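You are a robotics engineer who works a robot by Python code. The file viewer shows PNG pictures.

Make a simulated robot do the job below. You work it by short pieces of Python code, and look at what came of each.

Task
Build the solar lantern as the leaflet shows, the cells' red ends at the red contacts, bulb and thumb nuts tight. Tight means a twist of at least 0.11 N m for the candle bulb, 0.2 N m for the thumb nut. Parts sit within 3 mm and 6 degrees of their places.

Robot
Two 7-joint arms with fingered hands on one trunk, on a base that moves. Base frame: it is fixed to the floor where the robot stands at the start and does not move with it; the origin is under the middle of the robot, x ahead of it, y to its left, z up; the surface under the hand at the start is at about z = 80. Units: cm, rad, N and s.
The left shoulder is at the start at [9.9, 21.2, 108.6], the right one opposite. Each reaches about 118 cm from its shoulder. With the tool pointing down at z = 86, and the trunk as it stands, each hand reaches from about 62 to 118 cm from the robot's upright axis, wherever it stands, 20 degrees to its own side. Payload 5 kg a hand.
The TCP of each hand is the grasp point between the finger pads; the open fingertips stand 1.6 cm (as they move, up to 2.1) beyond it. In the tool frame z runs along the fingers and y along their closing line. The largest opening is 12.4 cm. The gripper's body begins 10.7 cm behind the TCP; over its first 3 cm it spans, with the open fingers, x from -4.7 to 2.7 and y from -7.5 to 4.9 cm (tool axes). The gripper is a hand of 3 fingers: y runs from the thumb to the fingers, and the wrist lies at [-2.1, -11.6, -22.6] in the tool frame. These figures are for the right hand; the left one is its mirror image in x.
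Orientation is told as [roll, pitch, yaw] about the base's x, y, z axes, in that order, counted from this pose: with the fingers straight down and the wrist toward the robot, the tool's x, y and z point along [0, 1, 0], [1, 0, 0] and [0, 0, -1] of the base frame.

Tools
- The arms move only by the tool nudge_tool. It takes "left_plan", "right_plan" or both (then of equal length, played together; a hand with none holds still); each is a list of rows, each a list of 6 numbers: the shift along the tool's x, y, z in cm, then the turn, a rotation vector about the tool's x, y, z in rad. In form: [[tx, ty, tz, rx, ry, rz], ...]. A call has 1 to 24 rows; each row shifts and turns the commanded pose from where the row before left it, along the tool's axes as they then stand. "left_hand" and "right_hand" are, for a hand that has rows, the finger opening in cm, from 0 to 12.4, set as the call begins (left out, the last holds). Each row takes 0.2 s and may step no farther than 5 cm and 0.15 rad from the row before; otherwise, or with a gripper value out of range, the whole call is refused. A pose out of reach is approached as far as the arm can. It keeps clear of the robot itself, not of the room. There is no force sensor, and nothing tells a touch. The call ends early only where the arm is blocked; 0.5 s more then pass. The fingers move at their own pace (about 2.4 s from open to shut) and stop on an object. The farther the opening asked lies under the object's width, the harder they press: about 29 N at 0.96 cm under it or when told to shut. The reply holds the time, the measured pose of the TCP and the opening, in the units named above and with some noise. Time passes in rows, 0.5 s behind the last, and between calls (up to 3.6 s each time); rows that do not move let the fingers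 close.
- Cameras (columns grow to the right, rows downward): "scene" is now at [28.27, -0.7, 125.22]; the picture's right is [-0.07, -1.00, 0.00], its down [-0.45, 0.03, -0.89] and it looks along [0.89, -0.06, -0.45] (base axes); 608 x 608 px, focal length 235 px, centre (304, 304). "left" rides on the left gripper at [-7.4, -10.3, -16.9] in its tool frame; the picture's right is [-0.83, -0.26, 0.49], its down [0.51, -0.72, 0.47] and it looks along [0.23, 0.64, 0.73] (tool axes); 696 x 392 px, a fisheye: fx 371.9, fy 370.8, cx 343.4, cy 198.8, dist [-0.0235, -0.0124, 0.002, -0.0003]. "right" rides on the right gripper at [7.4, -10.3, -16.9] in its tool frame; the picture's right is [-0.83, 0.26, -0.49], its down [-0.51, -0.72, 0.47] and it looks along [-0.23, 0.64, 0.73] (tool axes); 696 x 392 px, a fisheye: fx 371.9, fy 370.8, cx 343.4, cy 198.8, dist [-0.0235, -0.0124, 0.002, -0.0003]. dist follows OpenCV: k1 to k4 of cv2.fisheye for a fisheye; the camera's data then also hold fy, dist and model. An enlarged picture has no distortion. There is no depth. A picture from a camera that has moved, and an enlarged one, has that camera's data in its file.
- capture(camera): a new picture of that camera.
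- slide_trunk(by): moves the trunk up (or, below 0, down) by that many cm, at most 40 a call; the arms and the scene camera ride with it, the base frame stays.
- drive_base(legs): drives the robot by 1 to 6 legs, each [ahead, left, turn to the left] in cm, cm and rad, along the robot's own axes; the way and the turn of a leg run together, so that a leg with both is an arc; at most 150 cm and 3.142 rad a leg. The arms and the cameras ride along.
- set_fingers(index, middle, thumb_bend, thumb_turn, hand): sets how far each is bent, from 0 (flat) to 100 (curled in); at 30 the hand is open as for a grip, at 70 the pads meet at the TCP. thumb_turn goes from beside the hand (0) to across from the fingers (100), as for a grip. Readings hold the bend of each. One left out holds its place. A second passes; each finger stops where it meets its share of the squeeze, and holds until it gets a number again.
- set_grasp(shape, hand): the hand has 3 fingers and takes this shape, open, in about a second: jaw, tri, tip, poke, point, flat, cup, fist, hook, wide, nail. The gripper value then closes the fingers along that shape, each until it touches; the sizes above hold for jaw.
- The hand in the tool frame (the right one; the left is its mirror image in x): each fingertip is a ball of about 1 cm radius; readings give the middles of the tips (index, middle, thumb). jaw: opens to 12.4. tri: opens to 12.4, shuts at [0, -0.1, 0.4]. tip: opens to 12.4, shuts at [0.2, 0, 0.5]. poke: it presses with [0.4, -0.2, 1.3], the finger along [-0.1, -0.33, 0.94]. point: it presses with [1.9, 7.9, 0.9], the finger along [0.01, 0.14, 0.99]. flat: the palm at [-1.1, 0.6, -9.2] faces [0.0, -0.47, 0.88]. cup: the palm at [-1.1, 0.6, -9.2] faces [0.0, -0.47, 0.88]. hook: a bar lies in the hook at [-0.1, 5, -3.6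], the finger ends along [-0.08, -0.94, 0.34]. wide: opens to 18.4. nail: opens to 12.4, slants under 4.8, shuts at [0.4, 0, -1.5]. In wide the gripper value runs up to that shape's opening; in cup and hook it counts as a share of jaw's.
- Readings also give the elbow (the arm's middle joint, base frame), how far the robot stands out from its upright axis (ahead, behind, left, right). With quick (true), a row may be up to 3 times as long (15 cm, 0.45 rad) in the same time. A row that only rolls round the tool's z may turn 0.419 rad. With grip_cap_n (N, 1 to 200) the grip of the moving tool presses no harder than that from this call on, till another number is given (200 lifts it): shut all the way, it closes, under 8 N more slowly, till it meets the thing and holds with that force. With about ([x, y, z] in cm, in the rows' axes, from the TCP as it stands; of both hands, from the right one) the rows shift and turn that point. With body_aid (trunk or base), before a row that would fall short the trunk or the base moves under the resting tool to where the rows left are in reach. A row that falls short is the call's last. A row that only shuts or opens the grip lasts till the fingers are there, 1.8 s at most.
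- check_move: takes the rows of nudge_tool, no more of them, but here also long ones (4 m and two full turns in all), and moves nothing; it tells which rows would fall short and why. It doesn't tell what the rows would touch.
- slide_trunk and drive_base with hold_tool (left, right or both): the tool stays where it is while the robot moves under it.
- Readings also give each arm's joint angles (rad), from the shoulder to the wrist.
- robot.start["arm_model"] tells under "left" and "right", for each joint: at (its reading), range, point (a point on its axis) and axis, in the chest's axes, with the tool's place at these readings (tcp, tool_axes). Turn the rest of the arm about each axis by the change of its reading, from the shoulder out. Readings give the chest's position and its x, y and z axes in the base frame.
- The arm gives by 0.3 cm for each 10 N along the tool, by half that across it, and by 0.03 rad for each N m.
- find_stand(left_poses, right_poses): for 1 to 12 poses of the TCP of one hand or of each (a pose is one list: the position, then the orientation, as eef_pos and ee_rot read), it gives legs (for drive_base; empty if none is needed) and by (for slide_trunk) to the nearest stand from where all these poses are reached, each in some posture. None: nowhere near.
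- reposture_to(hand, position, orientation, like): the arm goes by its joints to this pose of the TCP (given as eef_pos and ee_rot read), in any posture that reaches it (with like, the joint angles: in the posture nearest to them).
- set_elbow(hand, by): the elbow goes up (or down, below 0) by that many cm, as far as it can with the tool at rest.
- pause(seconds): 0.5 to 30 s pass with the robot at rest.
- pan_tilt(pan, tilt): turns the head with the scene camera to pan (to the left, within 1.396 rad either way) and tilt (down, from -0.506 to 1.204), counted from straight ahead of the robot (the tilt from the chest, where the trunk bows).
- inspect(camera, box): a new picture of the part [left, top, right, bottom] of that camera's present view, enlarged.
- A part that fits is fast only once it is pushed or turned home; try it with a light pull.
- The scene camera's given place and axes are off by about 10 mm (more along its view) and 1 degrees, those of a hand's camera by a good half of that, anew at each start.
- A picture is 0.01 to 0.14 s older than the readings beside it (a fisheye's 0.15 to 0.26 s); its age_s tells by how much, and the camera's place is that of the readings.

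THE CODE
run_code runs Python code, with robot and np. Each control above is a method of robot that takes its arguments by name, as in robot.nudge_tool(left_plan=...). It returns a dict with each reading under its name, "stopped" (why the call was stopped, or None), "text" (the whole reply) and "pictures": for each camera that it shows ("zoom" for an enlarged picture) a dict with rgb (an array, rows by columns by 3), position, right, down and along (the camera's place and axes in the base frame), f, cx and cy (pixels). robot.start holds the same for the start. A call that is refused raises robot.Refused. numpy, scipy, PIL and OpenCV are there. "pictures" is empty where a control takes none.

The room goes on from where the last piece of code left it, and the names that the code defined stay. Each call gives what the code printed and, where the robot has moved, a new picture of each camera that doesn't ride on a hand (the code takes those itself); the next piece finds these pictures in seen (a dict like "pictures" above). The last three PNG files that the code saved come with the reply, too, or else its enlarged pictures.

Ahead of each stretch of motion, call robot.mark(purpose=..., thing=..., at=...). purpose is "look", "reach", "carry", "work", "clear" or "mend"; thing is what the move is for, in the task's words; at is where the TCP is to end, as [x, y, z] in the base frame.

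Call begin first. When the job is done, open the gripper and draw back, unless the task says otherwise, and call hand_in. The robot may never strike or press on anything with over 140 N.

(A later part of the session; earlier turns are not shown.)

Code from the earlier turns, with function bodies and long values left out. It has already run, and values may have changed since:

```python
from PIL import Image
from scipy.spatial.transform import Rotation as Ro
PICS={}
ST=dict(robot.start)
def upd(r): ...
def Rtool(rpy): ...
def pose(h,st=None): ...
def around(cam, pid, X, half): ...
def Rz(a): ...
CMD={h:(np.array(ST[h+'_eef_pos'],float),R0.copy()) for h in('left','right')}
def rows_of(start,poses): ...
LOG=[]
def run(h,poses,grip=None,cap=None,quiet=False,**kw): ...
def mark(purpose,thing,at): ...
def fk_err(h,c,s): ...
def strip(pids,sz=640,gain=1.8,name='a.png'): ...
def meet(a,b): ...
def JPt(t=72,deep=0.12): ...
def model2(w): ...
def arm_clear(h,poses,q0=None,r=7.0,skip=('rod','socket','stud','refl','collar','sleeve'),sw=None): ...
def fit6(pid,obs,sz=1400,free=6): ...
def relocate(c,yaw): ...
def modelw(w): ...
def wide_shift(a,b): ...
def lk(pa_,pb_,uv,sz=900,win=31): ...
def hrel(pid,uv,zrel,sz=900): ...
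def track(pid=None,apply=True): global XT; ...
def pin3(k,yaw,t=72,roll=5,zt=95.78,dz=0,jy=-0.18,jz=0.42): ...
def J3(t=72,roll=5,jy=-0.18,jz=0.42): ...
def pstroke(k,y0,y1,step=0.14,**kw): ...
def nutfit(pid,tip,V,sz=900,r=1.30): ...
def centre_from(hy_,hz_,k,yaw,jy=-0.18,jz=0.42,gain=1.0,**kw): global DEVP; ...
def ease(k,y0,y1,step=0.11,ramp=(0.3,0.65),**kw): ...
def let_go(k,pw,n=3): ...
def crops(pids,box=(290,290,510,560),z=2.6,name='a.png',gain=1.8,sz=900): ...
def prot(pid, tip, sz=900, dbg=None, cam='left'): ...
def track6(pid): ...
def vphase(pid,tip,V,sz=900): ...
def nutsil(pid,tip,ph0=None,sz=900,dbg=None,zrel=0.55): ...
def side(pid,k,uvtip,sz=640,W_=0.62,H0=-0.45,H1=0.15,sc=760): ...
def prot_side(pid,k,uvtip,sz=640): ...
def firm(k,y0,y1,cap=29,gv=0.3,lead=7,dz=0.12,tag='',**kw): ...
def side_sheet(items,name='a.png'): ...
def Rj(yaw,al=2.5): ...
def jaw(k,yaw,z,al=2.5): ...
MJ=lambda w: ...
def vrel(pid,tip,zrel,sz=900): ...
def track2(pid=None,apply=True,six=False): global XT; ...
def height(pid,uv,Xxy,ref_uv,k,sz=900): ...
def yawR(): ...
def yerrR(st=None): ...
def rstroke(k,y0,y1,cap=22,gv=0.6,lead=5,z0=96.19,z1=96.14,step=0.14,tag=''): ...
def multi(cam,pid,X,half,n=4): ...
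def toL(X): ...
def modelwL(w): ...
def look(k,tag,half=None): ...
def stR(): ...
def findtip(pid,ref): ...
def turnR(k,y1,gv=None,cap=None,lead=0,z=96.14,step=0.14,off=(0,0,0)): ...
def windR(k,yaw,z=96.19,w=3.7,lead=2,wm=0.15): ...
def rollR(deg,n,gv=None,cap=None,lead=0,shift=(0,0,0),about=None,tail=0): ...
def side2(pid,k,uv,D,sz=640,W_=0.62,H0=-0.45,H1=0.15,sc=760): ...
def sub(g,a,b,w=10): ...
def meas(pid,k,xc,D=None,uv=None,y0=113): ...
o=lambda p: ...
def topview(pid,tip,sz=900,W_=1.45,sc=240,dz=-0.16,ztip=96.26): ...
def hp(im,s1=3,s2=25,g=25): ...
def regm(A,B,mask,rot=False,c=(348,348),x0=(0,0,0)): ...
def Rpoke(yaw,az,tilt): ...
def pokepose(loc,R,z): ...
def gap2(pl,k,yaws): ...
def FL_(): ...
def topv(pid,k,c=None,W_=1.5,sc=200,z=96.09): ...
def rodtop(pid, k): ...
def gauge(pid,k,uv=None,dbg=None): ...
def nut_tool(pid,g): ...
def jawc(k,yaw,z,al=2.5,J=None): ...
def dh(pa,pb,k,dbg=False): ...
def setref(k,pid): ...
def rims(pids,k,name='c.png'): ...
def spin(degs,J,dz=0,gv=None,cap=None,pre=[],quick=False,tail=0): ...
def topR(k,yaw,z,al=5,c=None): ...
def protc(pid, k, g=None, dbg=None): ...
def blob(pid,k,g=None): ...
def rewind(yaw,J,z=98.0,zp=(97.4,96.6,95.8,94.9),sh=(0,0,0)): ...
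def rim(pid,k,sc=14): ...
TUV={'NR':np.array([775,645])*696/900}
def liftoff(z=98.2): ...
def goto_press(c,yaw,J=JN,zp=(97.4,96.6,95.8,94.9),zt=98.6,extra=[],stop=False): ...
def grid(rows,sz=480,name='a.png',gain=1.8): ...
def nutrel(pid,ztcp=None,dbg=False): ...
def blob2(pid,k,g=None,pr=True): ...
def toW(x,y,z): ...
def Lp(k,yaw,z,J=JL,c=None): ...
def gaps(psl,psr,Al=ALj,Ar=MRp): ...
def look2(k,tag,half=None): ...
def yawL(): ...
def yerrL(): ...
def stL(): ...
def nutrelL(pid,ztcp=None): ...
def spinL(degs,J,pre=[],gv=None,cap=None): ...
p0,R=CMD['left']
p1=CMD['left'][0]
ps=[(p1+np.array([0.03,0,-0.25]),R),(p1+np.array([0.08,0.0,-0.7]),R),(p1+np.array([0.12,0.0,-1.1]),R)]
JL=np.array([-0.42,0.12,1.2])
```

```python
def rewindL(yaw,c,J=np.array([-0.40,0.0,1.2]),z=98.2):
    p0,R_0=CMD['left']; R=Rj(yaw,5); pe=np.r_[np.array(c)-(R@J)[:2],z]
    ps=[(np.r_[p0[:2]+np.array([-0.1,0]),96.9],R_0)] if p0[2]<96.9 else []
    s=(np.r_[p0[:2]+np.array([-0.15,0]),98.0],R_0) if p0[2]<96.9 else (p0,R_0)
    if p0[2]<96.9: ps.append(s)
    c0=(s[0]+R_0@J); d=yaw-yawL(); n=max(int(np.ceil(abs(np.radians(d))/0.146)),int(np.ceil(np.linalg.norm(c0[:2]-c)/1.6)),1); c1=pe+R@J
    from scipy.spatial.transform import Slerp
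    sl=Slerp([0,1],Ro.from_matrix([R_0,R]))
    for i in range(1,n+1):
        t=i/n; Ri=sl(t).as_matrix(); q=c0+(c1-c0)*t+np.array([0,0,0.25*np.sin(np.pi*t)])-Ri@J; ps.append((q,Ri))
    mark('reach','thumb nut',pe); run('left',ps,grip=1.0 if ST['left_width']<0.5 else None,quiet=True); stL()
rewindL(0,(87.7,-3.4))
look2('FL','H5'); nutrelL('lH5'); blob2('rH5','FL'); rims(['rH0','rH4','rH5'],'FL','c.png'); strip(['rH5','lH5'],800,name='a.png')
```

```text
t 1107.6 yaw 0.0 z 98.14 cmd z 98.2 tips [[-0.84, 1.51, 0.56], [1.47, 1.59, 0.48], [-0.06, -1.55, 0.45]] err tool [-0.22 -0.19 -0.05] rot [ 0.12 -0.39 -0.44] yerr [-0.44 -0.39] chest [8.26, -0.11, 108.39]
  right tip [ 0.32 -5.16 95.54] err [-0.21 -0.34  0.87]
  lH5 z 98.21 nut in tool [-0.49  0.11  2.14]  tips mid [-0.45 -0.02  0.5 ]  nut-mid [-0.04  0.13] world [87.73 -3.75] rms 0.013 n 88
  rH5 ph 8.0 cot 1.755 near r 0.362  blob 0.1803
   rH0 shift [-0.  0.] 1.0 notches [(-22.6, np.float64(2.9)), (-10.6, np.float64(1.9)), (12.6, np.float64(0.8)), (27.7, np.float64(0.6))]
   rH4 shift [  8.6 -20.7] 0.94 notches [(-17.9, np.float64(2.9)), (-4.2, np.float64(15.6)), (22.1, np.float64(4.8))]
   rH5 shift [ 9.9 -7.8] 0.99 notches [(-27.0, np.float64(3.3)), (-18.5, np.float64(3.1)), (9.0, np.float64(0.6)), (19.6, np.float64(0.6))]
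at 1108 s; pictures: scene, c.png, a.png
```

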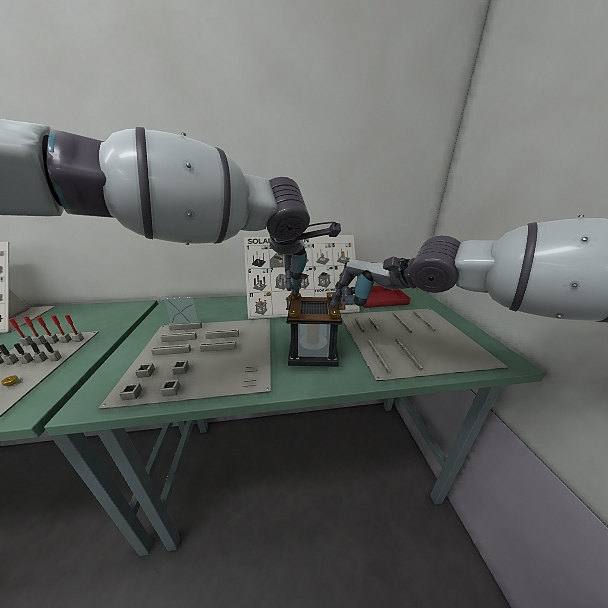

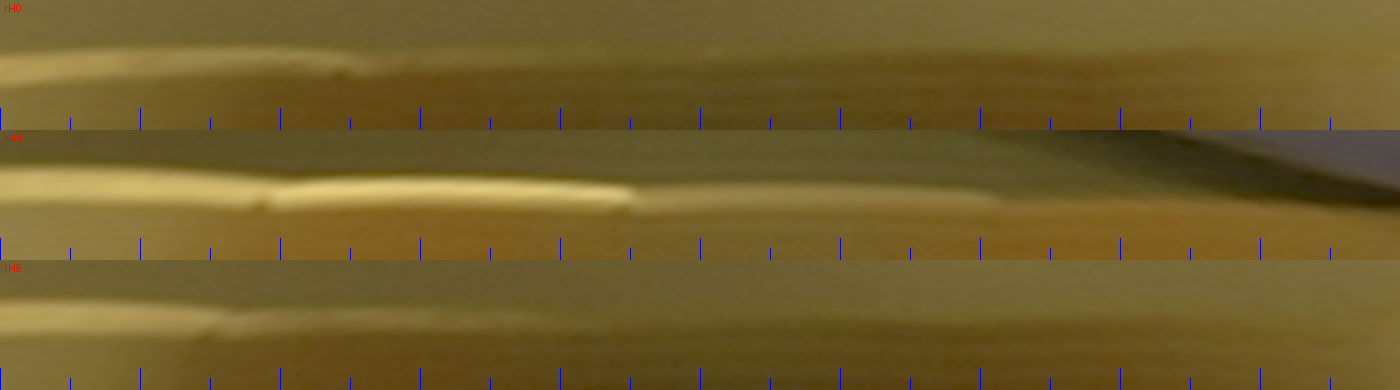

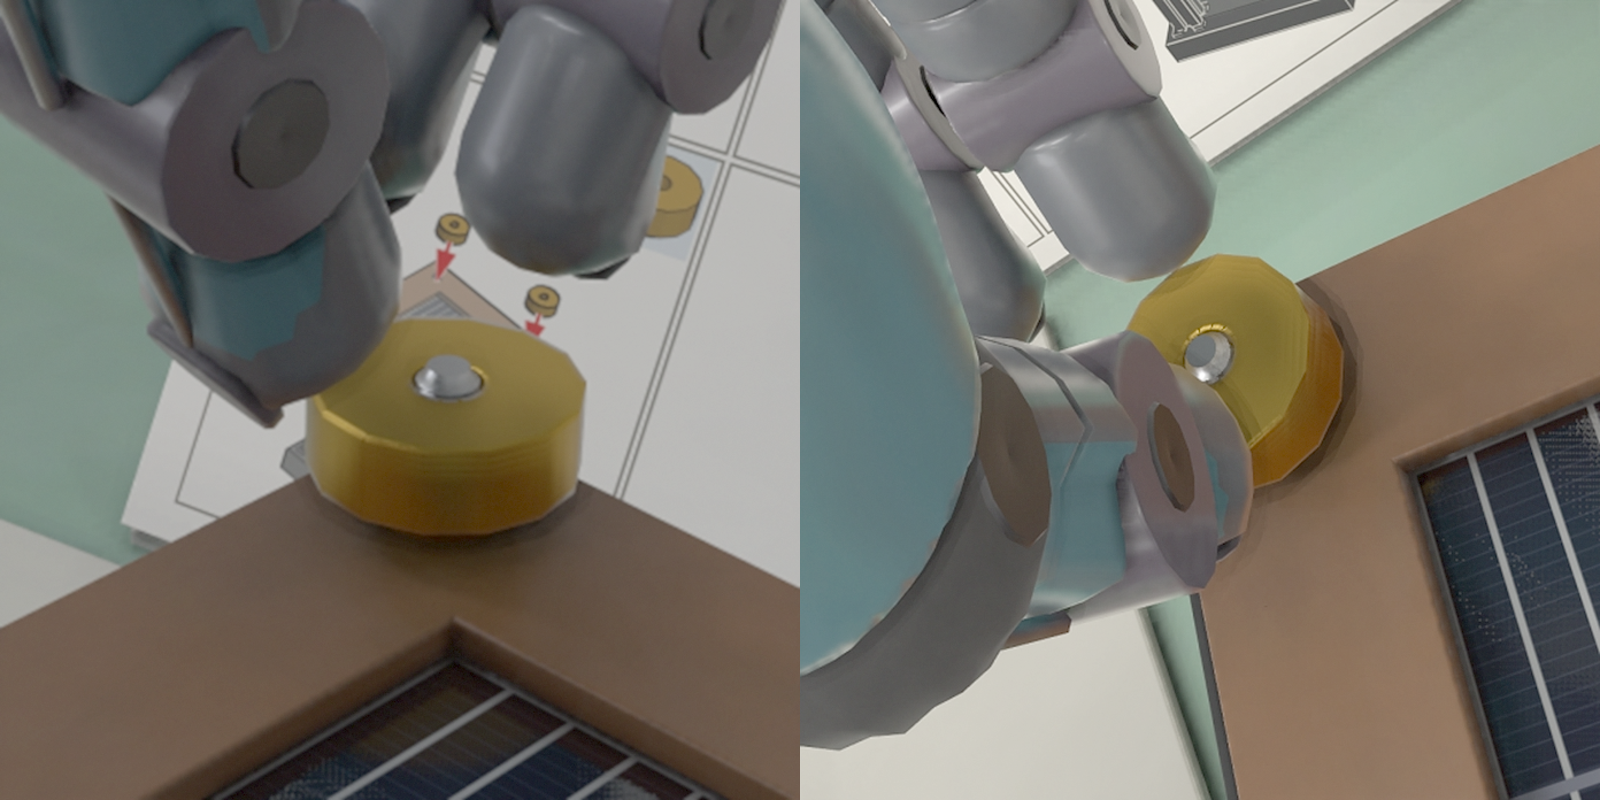

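```python
def wph(c): return np.degrees(np.arctan2(c[1][1,1],c[1][0,1]))
for h,c,st in LOG:
    if h=='left' and 895<st['time_s']<968:
        e=fk_err('left',c,st); Rm=Rtool(st['left_ee_rot']); y2=np.degrees(Ro.from_matrix(Rm@c[1].T).as_rotvec())[2]
        t=st['left_fingertips']
        print(st['time_s'],st['left_shape'],'yaw %.0f'%wph(c),'cmd',c[0].round(1),'e',e[0].round(2),'yerr %.2f %.2f'%(e[1][2],y2),'w',st['left_width'],t[0],t[2])
```

```text
896.3 jaw yaw 55 cmd [ 85.5  -3.2 100.6] e [-0.19  0.31 -0.2 ] yerr 0.90 0.98 w 3.94 [-0.75, 2.83, 0.57] [-0.08, -3.01, 0.32]
901.1 tip yaw 50 cmd [85.5 -3.2 97.4] e [-0.15  0.12 -0.06] yerr 0.74 0.82 w 3.92 [-0.05, 2.81, 0.45] [-0.03, -3.11, 0.29]
902.4 tip yaw 50 cmd [85.6 -3.2 96.1] e [-0.17  0.21 -0.18] yerr 0.86 0.71 w 3.89 [-0.05, 2.81, 0.45] [-0.03, -3.11, 0.29]
903.9 tip yaw 50 cmd [85.6 -3.2 96.1] e [-0.27 -0.18  0.17] yerr 0.49 0.65 w 1.11 [-0.96, 0.68, 0.4] [0.15, -1.22, 0.07]
907.7 tip yaw 38 cmd [85.6 -3.2 95.9] e [-0.15  0.16 -0.23] yerr 0.74 0.74 w 4.05 [-0.01, 2.94, 0.49] [0.01, -3.03, 0.24]
911.5 tip yaw 38 cmd [85.7 -2.4 95.9] e [-0.24  0.11 -0.11] yerr 0.66 0.74 w 4.05 [-0.01, 2.94, 0.49] [0.01, -3.03, 0.24]
914.1 tip yaw 38 cmd [85.9 -2.5 95.9] e [-0.12  0.14 -0.18] yerr 0.73 0.74 w 2.18 [-0.35, 1.81, 0.57] [-0.06, -2.01, 0.34]
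916.8 tip yaw -12 cmd [86.1 -2.5 95.8] e [-0.24  0.05 -0.14] yerr 1.13 1.10 w 1.69 [-0.46, 1.27, 0.33] [-0.12, -1.84, 0.14]
917.9 tip yaw -33 cmd [86.1 -2.6 95.8] e [-0.4   0.02 -0.14] yerr 0.81 0.77 w 1.39 [-0.44, 1.29, 0.5] [-0.12, -1.85, 0.28]
919.6 tip yaw -33 cmd [86.1 -2.6 95.8] e [-0.2   0.16 -0.15] yerr 0.77 0.89 w 3.94 [-0.05, 2.94, 0.49] [-0.06, -2.84, 0.3]
923.0 tip yaw 42 cmd [85.7 -2.1 95.8] e [ 0.09  0.22 -0.09] yerr 1.07 1.05 w 3.94 [-0.27, 2.83, 0.58] [0.02, -3.03, 0.31]
928.4 tip yaw -32 cmd [85.9 -2.  95.8] e [0.14 0.3  0.01] yerr 1.82 1.84 w 0.82 [-0.31, 1.79, 0.76] [-0.16, -2.7, 0.61]
931.1 tip yaw -32 cmd [85.9 -2.  95.8] e [-0.09  0.28 -0.14] yerr 1.06 1.06 w 3.43 [-0.37, 2.28, 0.47] [-0.05, -2.94, 0.26]
935.1 tip yaw 40 cmd [85.2 -1.5 95.9] e [-0.21  0.36 -0.16] yerr 0.82 0.93 w 4.11 [-0.17, 3.02, 0.49] [-0.05, -2.94, 0.26]
937.2 tip yaw 40 cmd [85.3 -1.5 95.9] e [-0.19  0.09 -0.16] yerr 0.76 0.69 w 2.3 [-0.15, 1.91, 0.38] [0.02, -2.16, 0.29]
940.2 tip yaw -24 cmd [85.8 -1.6 95.9] e [-0.18  0.33 -0.18] yerr 1.17 1.25 w 2.0 [-0.34, 1.66, 0.42] [-0.03, -1.69, 0.26]
942.0 tip yaw -24 cmd [85.8 -1.6 95.9] e [-0.26  0.13 -0.08] yerr 0.85 0.92 w 3.73 [-0.1, 2.93, 0.5] [0.08, -3.06, 0.38]
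944.9 tip yaw 32 cmd [85.5 -1.6 95.9] e [-0.25  0.15 -0.15] yerr 0.60 0.73 w 3.73 [-0.1, 2.93, 0.5] [0.08, -3.06, 0.38]
946.8 tip yaw 32 cmd [85.3 -1.5 95.8] e [-0.24  0.46 -0.22] yerr 1.36 1.22 w 1.94 [-0.28, 1.63, 0.32] [0.09, -1.73, 0.19]
949.4 tip yaw -7 cmd [85.5 -1.5 95.8] e [0.21 0.99 0.29] yerr 1.82 1.83 w 1.06 [-0.29, 1.82, 0.62] [-0.02, -1.88, 0.46]
950.3 tip yaw -7 cmd [85.5 -1.5 95.8] e [0.16 1.05 0.16] yerr 1.61 1.63 w 1.17 [-0.29, 1.82, 0.62] [-0.11, -1.82, 0.43]
952.2 tip yaw -7 cmd [85.5 -1.5 95.8] e [-0.14  0.22 -0.07] yerr 1.03 1.02 w 3.93 [-0.09, 3.05, 0.56] [-0.02, -3.01, 0.33]
954.9 tip yaw -27 cmd [85.8 -1.7 95.9] e [ 0.03  0.3  -0.02] yerr 1.35 1.20 w 1.82 [-0.32, 1.62, 0.36] [-0.1, -1.87, 0.27]
957.5 tip yaw -27 cmd [85.8 -1.7 95.9] e [-0.12  0.12 -0.04] yerr 1.00 0.92 w 3.93 [-0.08, 2.95, 0.47] [0.07, -3.04, 0.35]
959.0 tip yaw -2 cmd [85.7 -1.6 95.9] e [-0.23  0.1  -0.19] yerr 0.94 0.99 w 3.86 [-0.07, 2.94, 0.49] [0.07, -3.04, 0.35]
963.0 tip yaw -28 cmd [85.7 -1.6 95.9] e [-0.61 -0.01  0.37] yerr 0.80 0.95 w 0.66 [-0.62, 0.17, 0.1] [0.11, -1.34, 0.3]
964.5 tip yaw -28 cmd [85.4 -1.3 97.2] e [-0.14  0.08 -0.06] yerr 0.85 0.96 w 4.31 [-0.1, 3.0, 0.51] [0.05, -3.09, 0.19]
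at 1108 s; pictures: none, as the robot has not moved
```

```python
mark('reach','thumb nut',CMD['left'][0])
upd(robot.set_fingers(index=70,middle=66,thumb_bend=71.5,thumb_turn=100,hand='left')); print(ST['left_bend'],ST['left_fingertips'],ST['left_width']); stL()
look2('FL','H6'); nutrelL('lH6'); around('scene','sH6',np.array([87.7,-3.5,96.5]),25); strip(['rH6','lH6','sH6'],640,name='a.png')
```

```text
[70.0, 66.0, 71.0, 100.0] [[-0.78, 1.05, 0.46], [1.55, 1.57, 0.54], [0.04, -0.85, 0.34]] 0.54
  t 1108.5 yaw 0.0 z 98.14 cmd z 98.2 tips [[-0.78, 1.05, 0.46], [1.55, 1.57, 0.54], [0.04, -0.85, 0.34]] err tool [-0.26 -0.28 -0.01] rot [ 0.16 -0.36 -0.55] yerr [-0.55 -0.39] chest [8.26, -0.1, 108.39]
  right tip [ 0.32 -5.15 95.54] err [-0.21 -0.33  0.87]
  lH6 z 98.21 nut in tool [-0.45  0.18  2.15]  tips mid [-0.37  0.1   0.4 ]  nut-mid [-0.08  0.08] world [87.79 -3.7 ] rms 0.010 n 84
at 1109 s; pictures: scene, a.png
```

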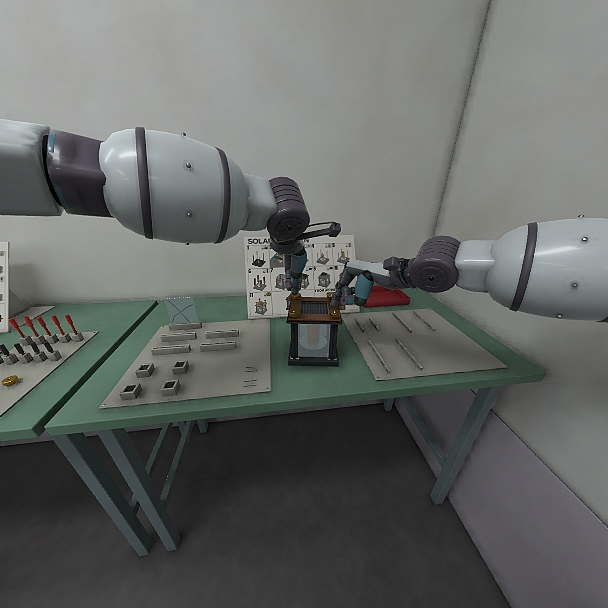

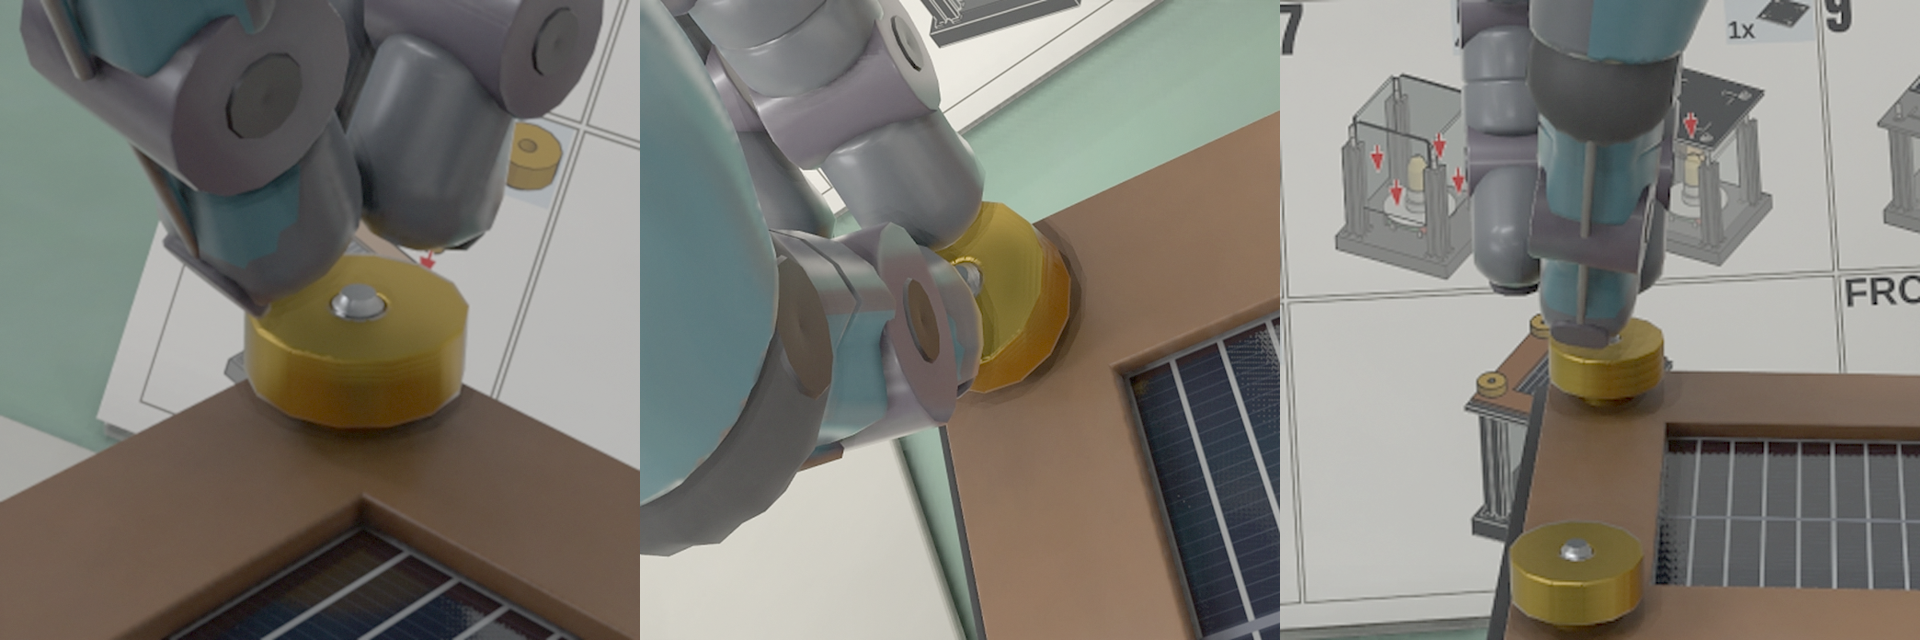

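```python
p0,R=CMD['left']; s=np.array([0.03,-0.13,0])
ps=[(p0+s+np.array([0,0,-0.6]),R),(p0+s+np.array([0.08,0,-1.4]),R),(p0+s+np.array([0.17,0,-2.2]),R),(p0+s+np.array([0.25,0,-3.0]),R)]
mark('work','thumb nut',[*p0[:2],97.1]); run('left',ps,cap=13,quiet=True); stL(); print(ST['left_bend'])
look2('FL','H7'); nutrelL('lH7'); around('scene','sH7',np.array([87.7,-3.5,96.5]),25); strip(['rH7','lH7','sH7'],640,name='a.png')
```

```text
t 1109.8 yaw 0.0 z 97.09 cmd z 95.2 tips [[-0.81, 1.16, 0.49], [1.55, 1.57, 0.54], [0.0, -0.86, 0.22]] err tool [-0.14 -0.25 -1.91] rot [-0.16 -0.66 -0.12] yerr [-0.12  0.02] chest [8.04, 0.09, 108.43]
  right tip [-0.02 -5.07 95.54] err [-0.54 -0.22  0.87]
[68.0, 66.0, 72.0, 100.0]
  lH7 z 97.18 nut in tool [-0.22  0.15  1.11]  tips mid [-0.4   0.15  0.36]  nut-mid [ 0.19 -0.  ] world [87.74 -3.53] rms 0.110 n 100
at 1110 s; pictures: scene, a.png
```

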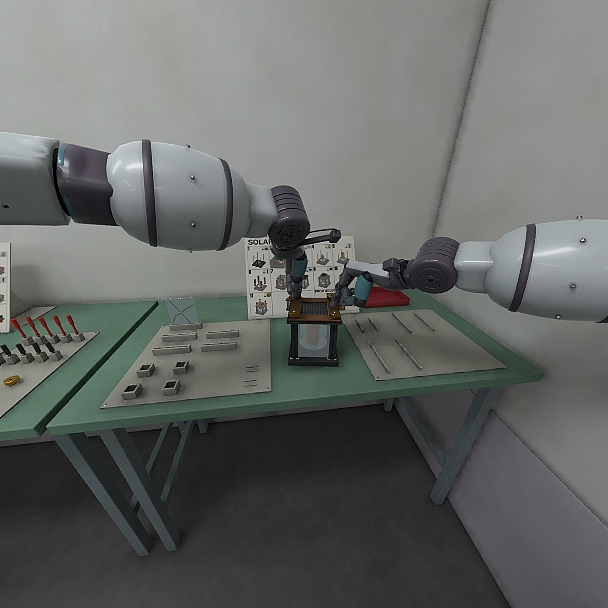

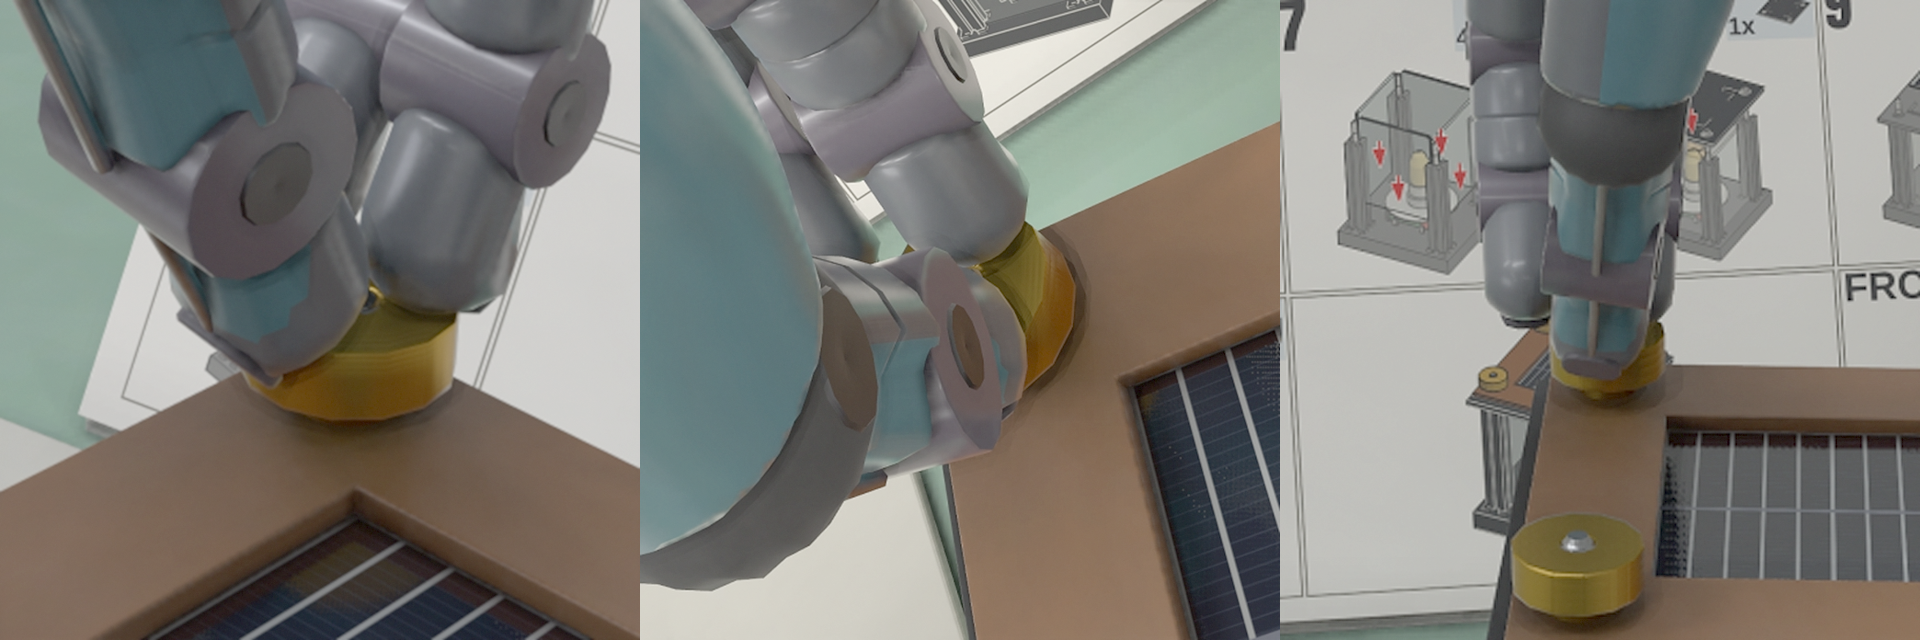

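```python
JL=np.array([-0.3,0.15,1.2])
spinL([8.4]*5,JL,pre=[(0,0.07,-0.1)]); print(ST['left_bend'])
look2('FL','H8'); nutrelL('lH8')
rims(['rH5','rH7','rH8'],'FL','c.png')
grid([['rH7','lH7'],['rH8','lH8']],sz=640,name='a.png')
```

```text
t 1111.7 yaw -42.0 z 97.21 cmd z 95.1 tips [[-0.98, 1.1, 0.44], [1.55, 1.57, 0.54], [0.0, -0.86, 0.22]] err tool [-0.28  0.01 -2.22] rot [-0.35 -0.91  0.15] yerr [0.15 0.05] chest [7.96, 0.03, 108.53]
  right tip [-0.   -5.04 95.54] err [-0.52 -0.2   0.87]
[68.0, 66.0, 72.0, 100.0]
  lH8 z 97.23 nut in tool [-0.37  0.13  1.15]  tips mid [-0.49  0.12  0.33]  nut-mid [0.12 0.01] world [87.8 -3.7] rms 0.011 n 96
   rH5 shift [ 9.9 -7.8] 0.99 notches [(-27.0, np.float64(3.3)), (-18.5, np.float64(3.1)), (9.0, np.float64(0.6)), (19.6, np.float64(0.6))]
   rH7 shift [  2.8 -16. ] 0.98 notches [(-17.8, np.float64(1.5)), (-7.9, np.float64(6.7)), (6.5, np.float64(0.9)), (18.8, np.float64(1.2)), (27.8, np.float64(1.4))]
   rH8 shift [  2.6 -16. ] 0.96 notches [(-24.1, np.float64(4.1)), (-15.7, np.float64(5.7)), (-5.1, np.float64(10.6)), (9.8, np.float64(0.8)), (20.4, np.float64(2.2))]
at 1112 s; pictures: scene, c.png, a.png
```

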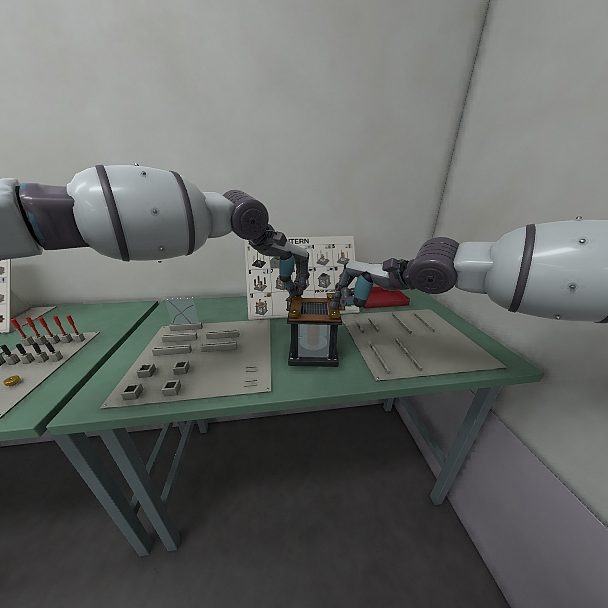

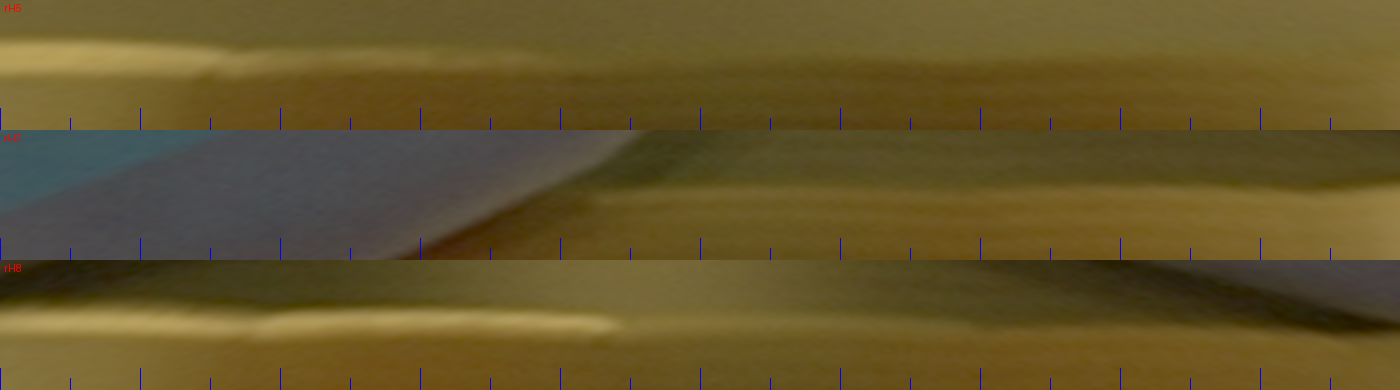

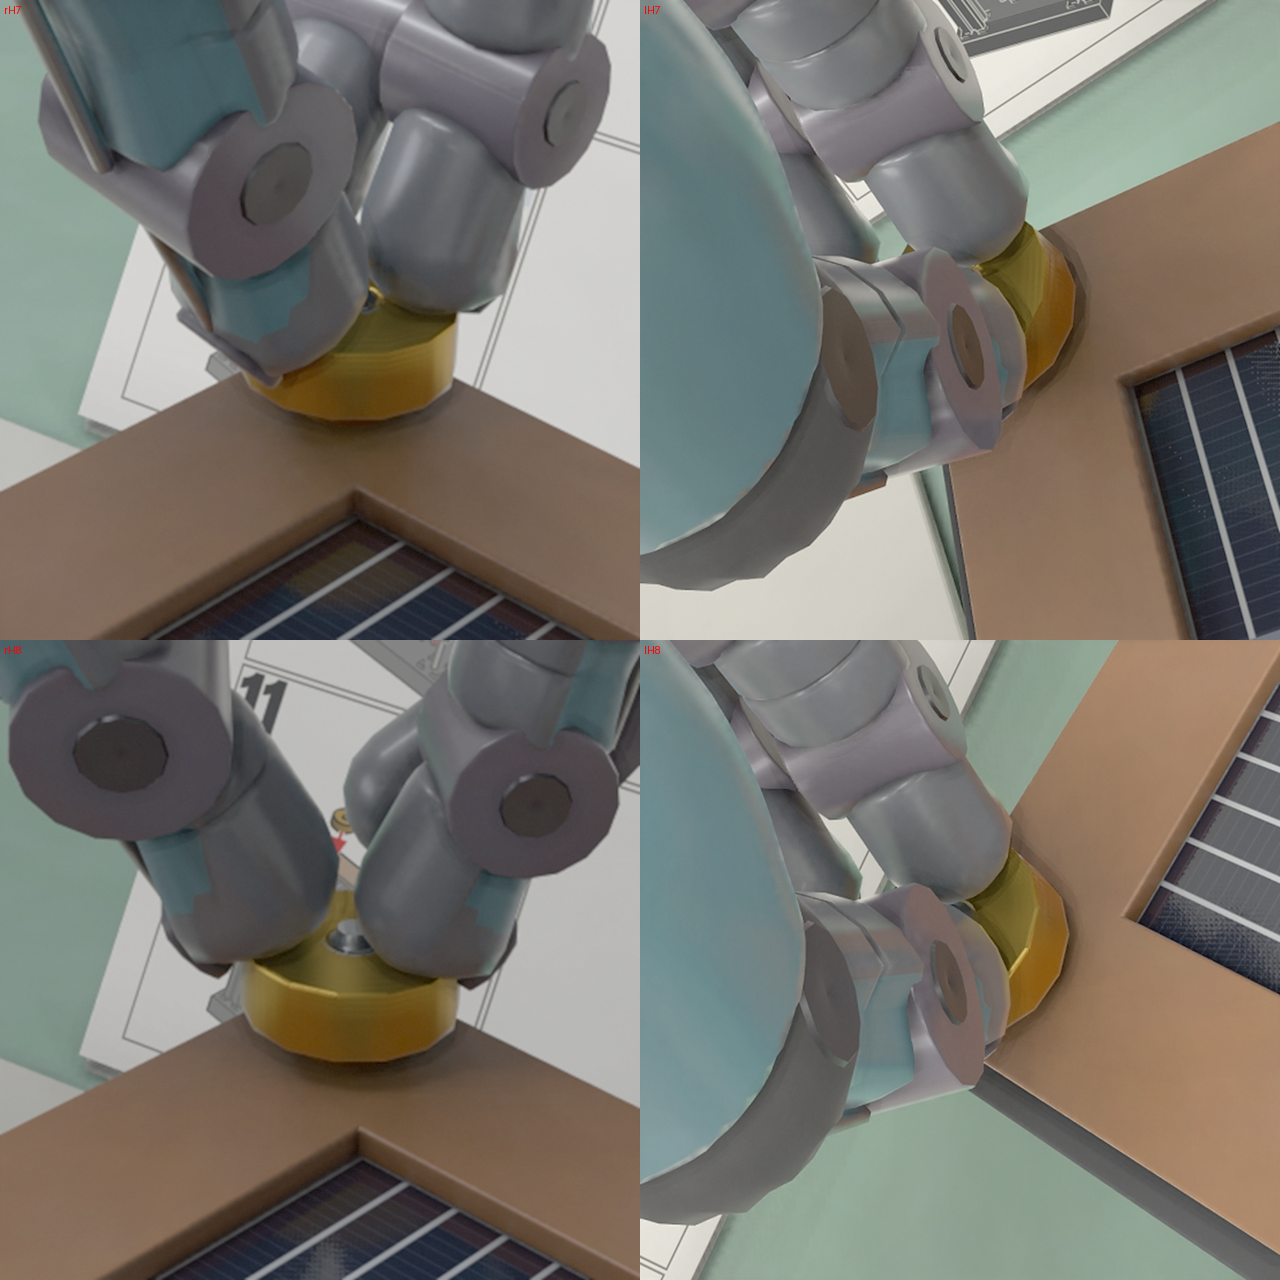

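```python
g=gauge('rH8','FL',uv=np.array([350,292])*696/640); print(g); blob2('rH8','FL',g)
ims=[]
for p,u in (('rH0',None),('rH5',None),('rH6',None),('rH8',np.array([350,296])*696/640)):
    u=rodtop(p,'FL') if u is None else u; ims.append(np.array(Image.fromarray((255*(PICS[p]['rgb']/255.)**(1/2.2)).astype(np.uint8)).crop((int(u[0])-48,int(u[1])-40,int(u[0])+48,int(u[1])+40)).resize((480,400),Image.BICUBIC)))
Image.fromarray(np.hstack(ims)).save('a.png'); blob2('rH6','FL')
```

```text
{'c': array([88.056, -3.542]), 'ph': np.float64(7.627854584496748), 'wph': np.float64(3.127854584496748), 'r': np.float64(1.2632837688559562), 'cot': np.float64(1.7773043841748632), 'vd': array([0.817, 0.577])}
  rH8 ph 7.6 cot 1.777 near r 0.363  blob 4.7540
  rH6 ph 7.9 cot 1.755 near r 0.362  blob 0.1821
at 1112 s; pictures: a.png
```

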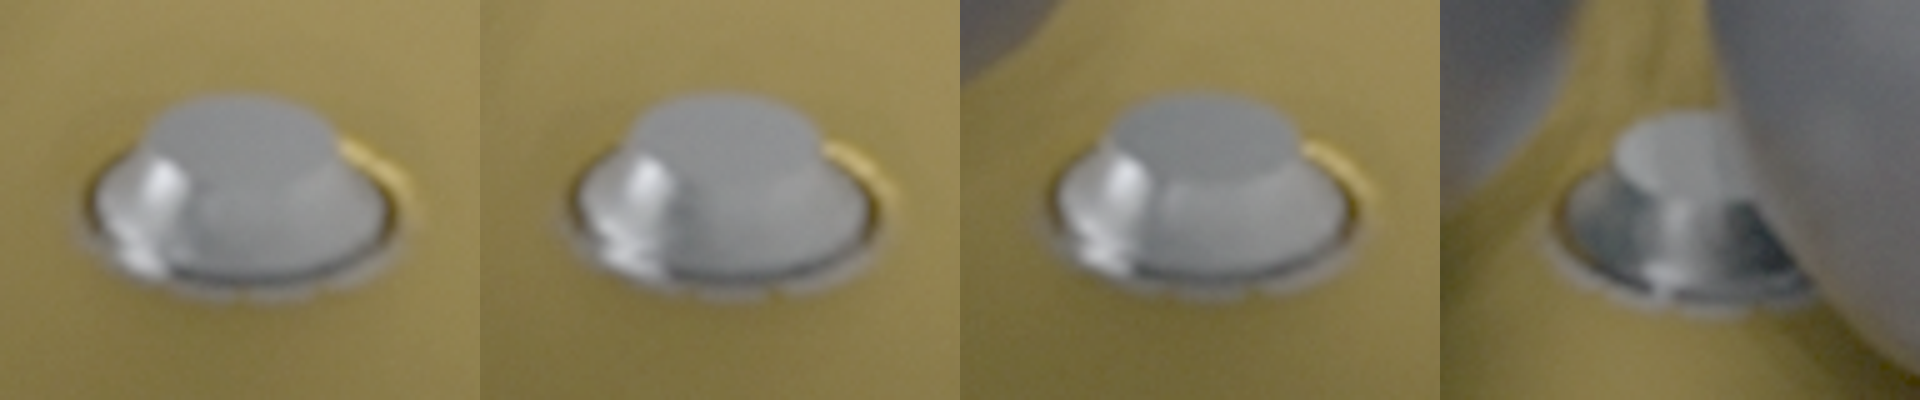

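```python
JL=np.array([-0.38,0.13,1.2])
spinL([5.5]*2,JL); print(ST['left_bend'])
look2('FL','H9'); nutrelL('lH9')
rims(['rH8','rH9'],'FL','c.png')
grid([['rH8','lH8'],['rH9','lH9']],sz=640,name='a.png')
```

```text
t 1112.5 yaw -53.0 z 97.26 cmd z 95.1 tips [[-0.91, 1.17, 0.55], [1.55, 1.57, 0.54], [0.0, -0.86, 0.22]] err tool [-0.28  0.1  -2.1 ] rot [-0.45 -0.51 -0.1 ] yerr [-0.1  -0.04] chest [8.16, 0.02, 108.27]
  right tip [ 0.02 -5.03 95.54] err [-0.5  -0.19  0.87]
[68.0, 66.0, 72.0, 100.0]
  lH9 z 97.25 nut in tool [-0.29  0.25  1.19]  tips mid [-0.46  0.15  0.38]  nut-mid [0.17 0.1 ] world [88.02 -3.61] rms 0.011 n 81
   rH8 shift [  2.6 -16. ] 0.96 notches [(-24.1, np.float64(4.1)), (-15.7, np.float64(5.7)), (-5.1, np.float64(10.6)), (9.8, np.float64(0.8)), (20.4, np.float64(2.2))]
   rH9 shift [  1.2 -18.4] 0.96 notches [(-23.9, np.float64(3.0)), (-5.5, np.float64(16.4)), (7.0, np.float64(1.0)), (20.5, np.float64(5.4))]
at 1112 s; pictures: scene, c.png, a.png
```

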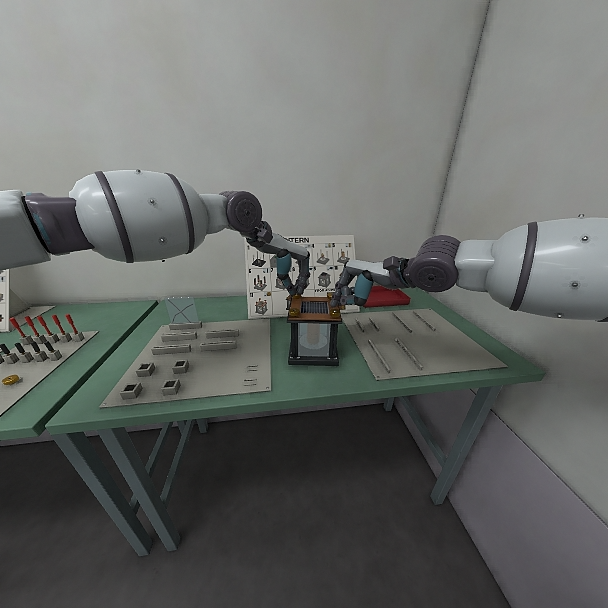

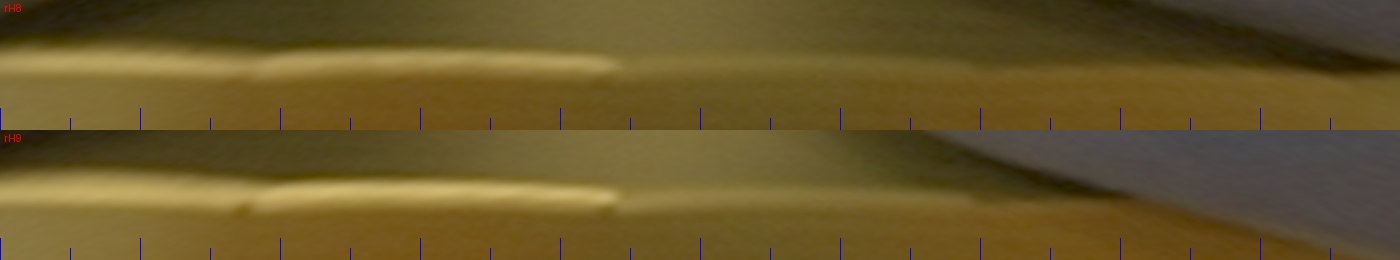

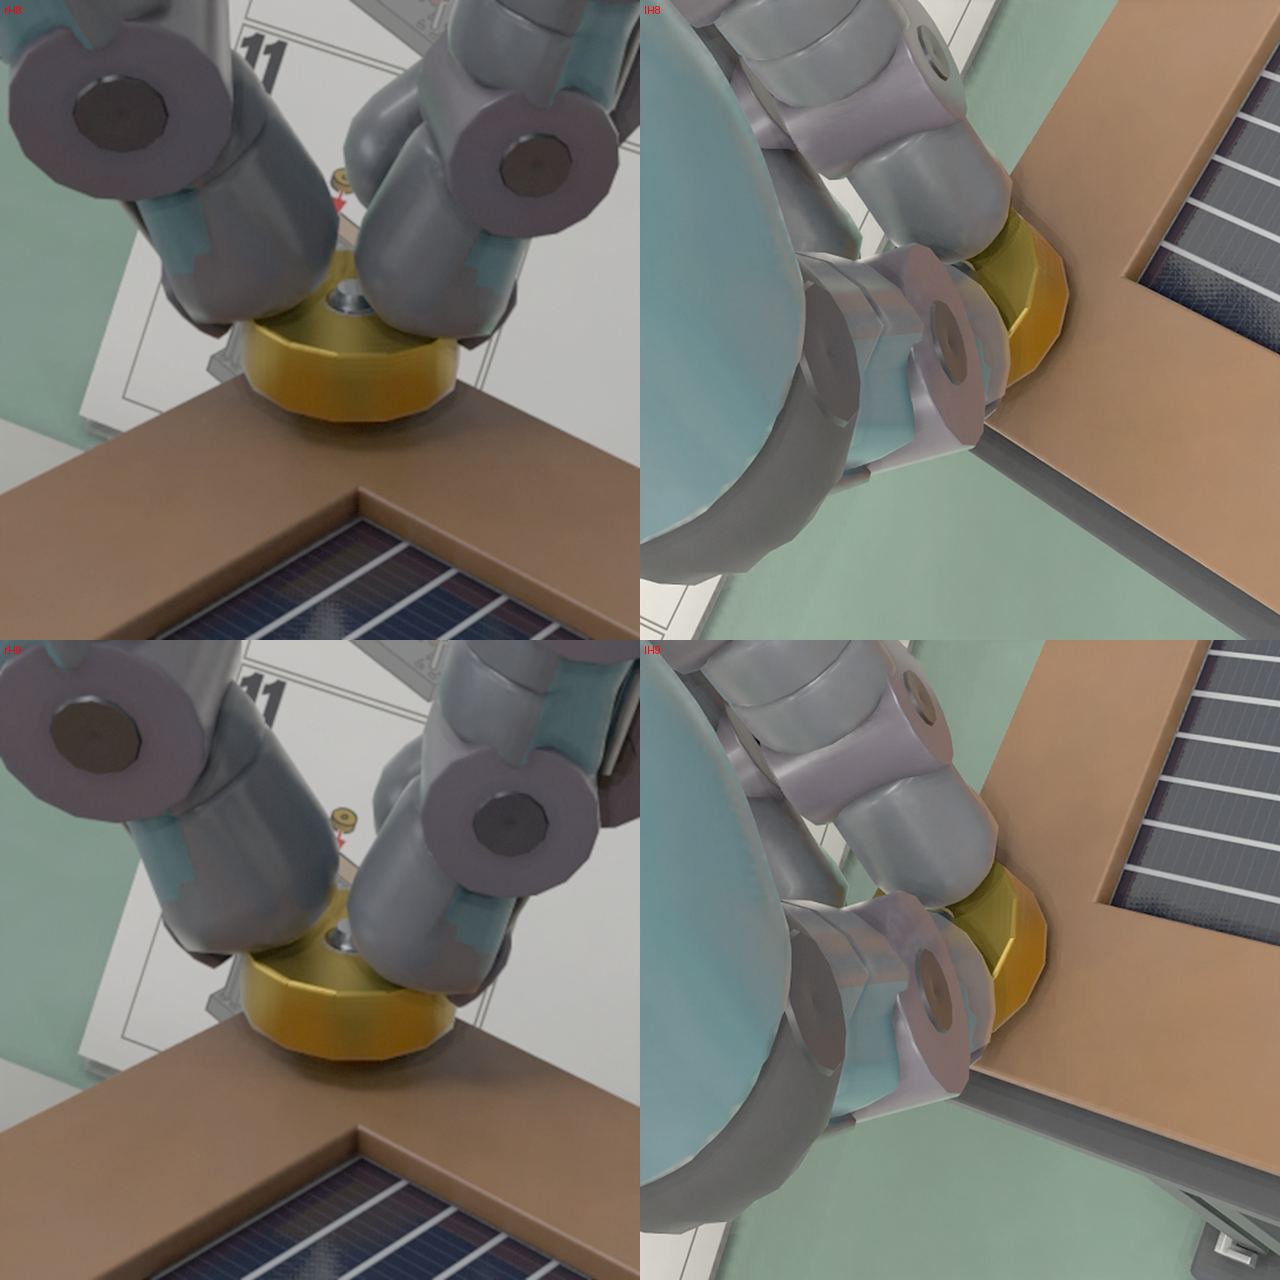

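```python
def spinq(degs,J,pre=[],post=[],quick=True,check=True,gv=None):
    J=np.array(J,float); p,Rm=CMD['left']; ps=[]; c=p+Rm@J
    for d_ in pre: c=c+np.array(d_,float); ps.append((c-Rm@J,Rm))
    for a in degs: Rm=Rz(np.radians(-a))@Rm; ps.append((c-Rm@J,Rm))
    for a,d_ in post: Rm=Rz(np.radians(-a))@Rm; c=c+np.array(d_,float); ps.append((c-Rm@J,Rm))
    if check:
        r=robot.check_move(left_plan=rows_of(CMD['left'],ps)); print(r['text'][:120]); assert 'every row' in r['text']
    p,R=CMD['left']; rows=[]
    for p2,R2 in ps:
        v=np.r_[R.T@((p2+R2@J)-(p+R@J)),Ro.from_matrix(R.T@R2).as_rotvec()]; v[np.abs(v)<1e-7]=0; rows.append([float(x) for x in v]); p,R=p2,R2
    a=dict(left_plan=rows,about=[float(x) for x in J],quick=bool(quick))
    if gv is not None: a['left_hand']=float(gv)
    mark('work','thumb nut',np.r_[p[:2],max(97.2,p[2])]); t0=ST['time_s']; r=upd(robot.nudge_tool(**a)); CMD['left']=(p.copy(),R.copy()); LOG.append(('left',CMD['left'],dict(ST)))
    print('  took',round(ST['time_s']-t0,2))
    if r['stopped']: print('STOPPED',r['stopped']); CMD['left']=pose('left')
    stL(); return r
print(ST["left joints allow a turn about the tool's z of"])
spinq([20,20],JL,pre=[(-0.05,0.03,0.08)])
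look2('FL','HA'); nutrelL('lHA')
rims(['rH9','rHA'],'FL','c.png')
grid([['rH9','lH9'],['rHA','lHA']],sz=640,name='a.png')
```

```text
[1.745, -3.316]
every row is in reach
left fingertips at the last pose, as now bent (base frame): [[87.4, -4.5, 94.7], [89.7, -5.0, 94.8
  took 1.2
  t 1113.7 yaw -93.0 z 97.27 cmd z 95.18 tips [[-0.91, 1.17, 0.55], [1.55, 1.57, 0.54], [-0.06, -0.87, 0.36]] err tool [-0.31  0.24 -1.89] rot [-0.66 -0.61 -0.02] yerr [-0.02 -0.05] chest [8.06, -0.02, 108.53]
  right tip [ 0.01 -5.04 95.53] err [-0.51 -0.2   0.86]
  lHA z 97.21 nut in tool [-0.26  0.18  1.14]  tips mid [-0.48  0.15  0.46]  nut-mid [0.22 0.03] world [87.8 -3.5] rms 0.011 n 83
   rH9 shift [  1.2 -18.4] 0.96 notches [(-23.9, np.float64(3.0)), (-5.5, np.float64(16.4)), (7.0, np.float64(1.0)), (20.5, np.float64(5.4))]
   rHA shift [ -6.3 -11.1] 0.94 notches [(-6.6, np.float64(7.3)), (20.7, np.float64(0.9))]
at 1114 s; pictures: scene, c.png, a.png
```

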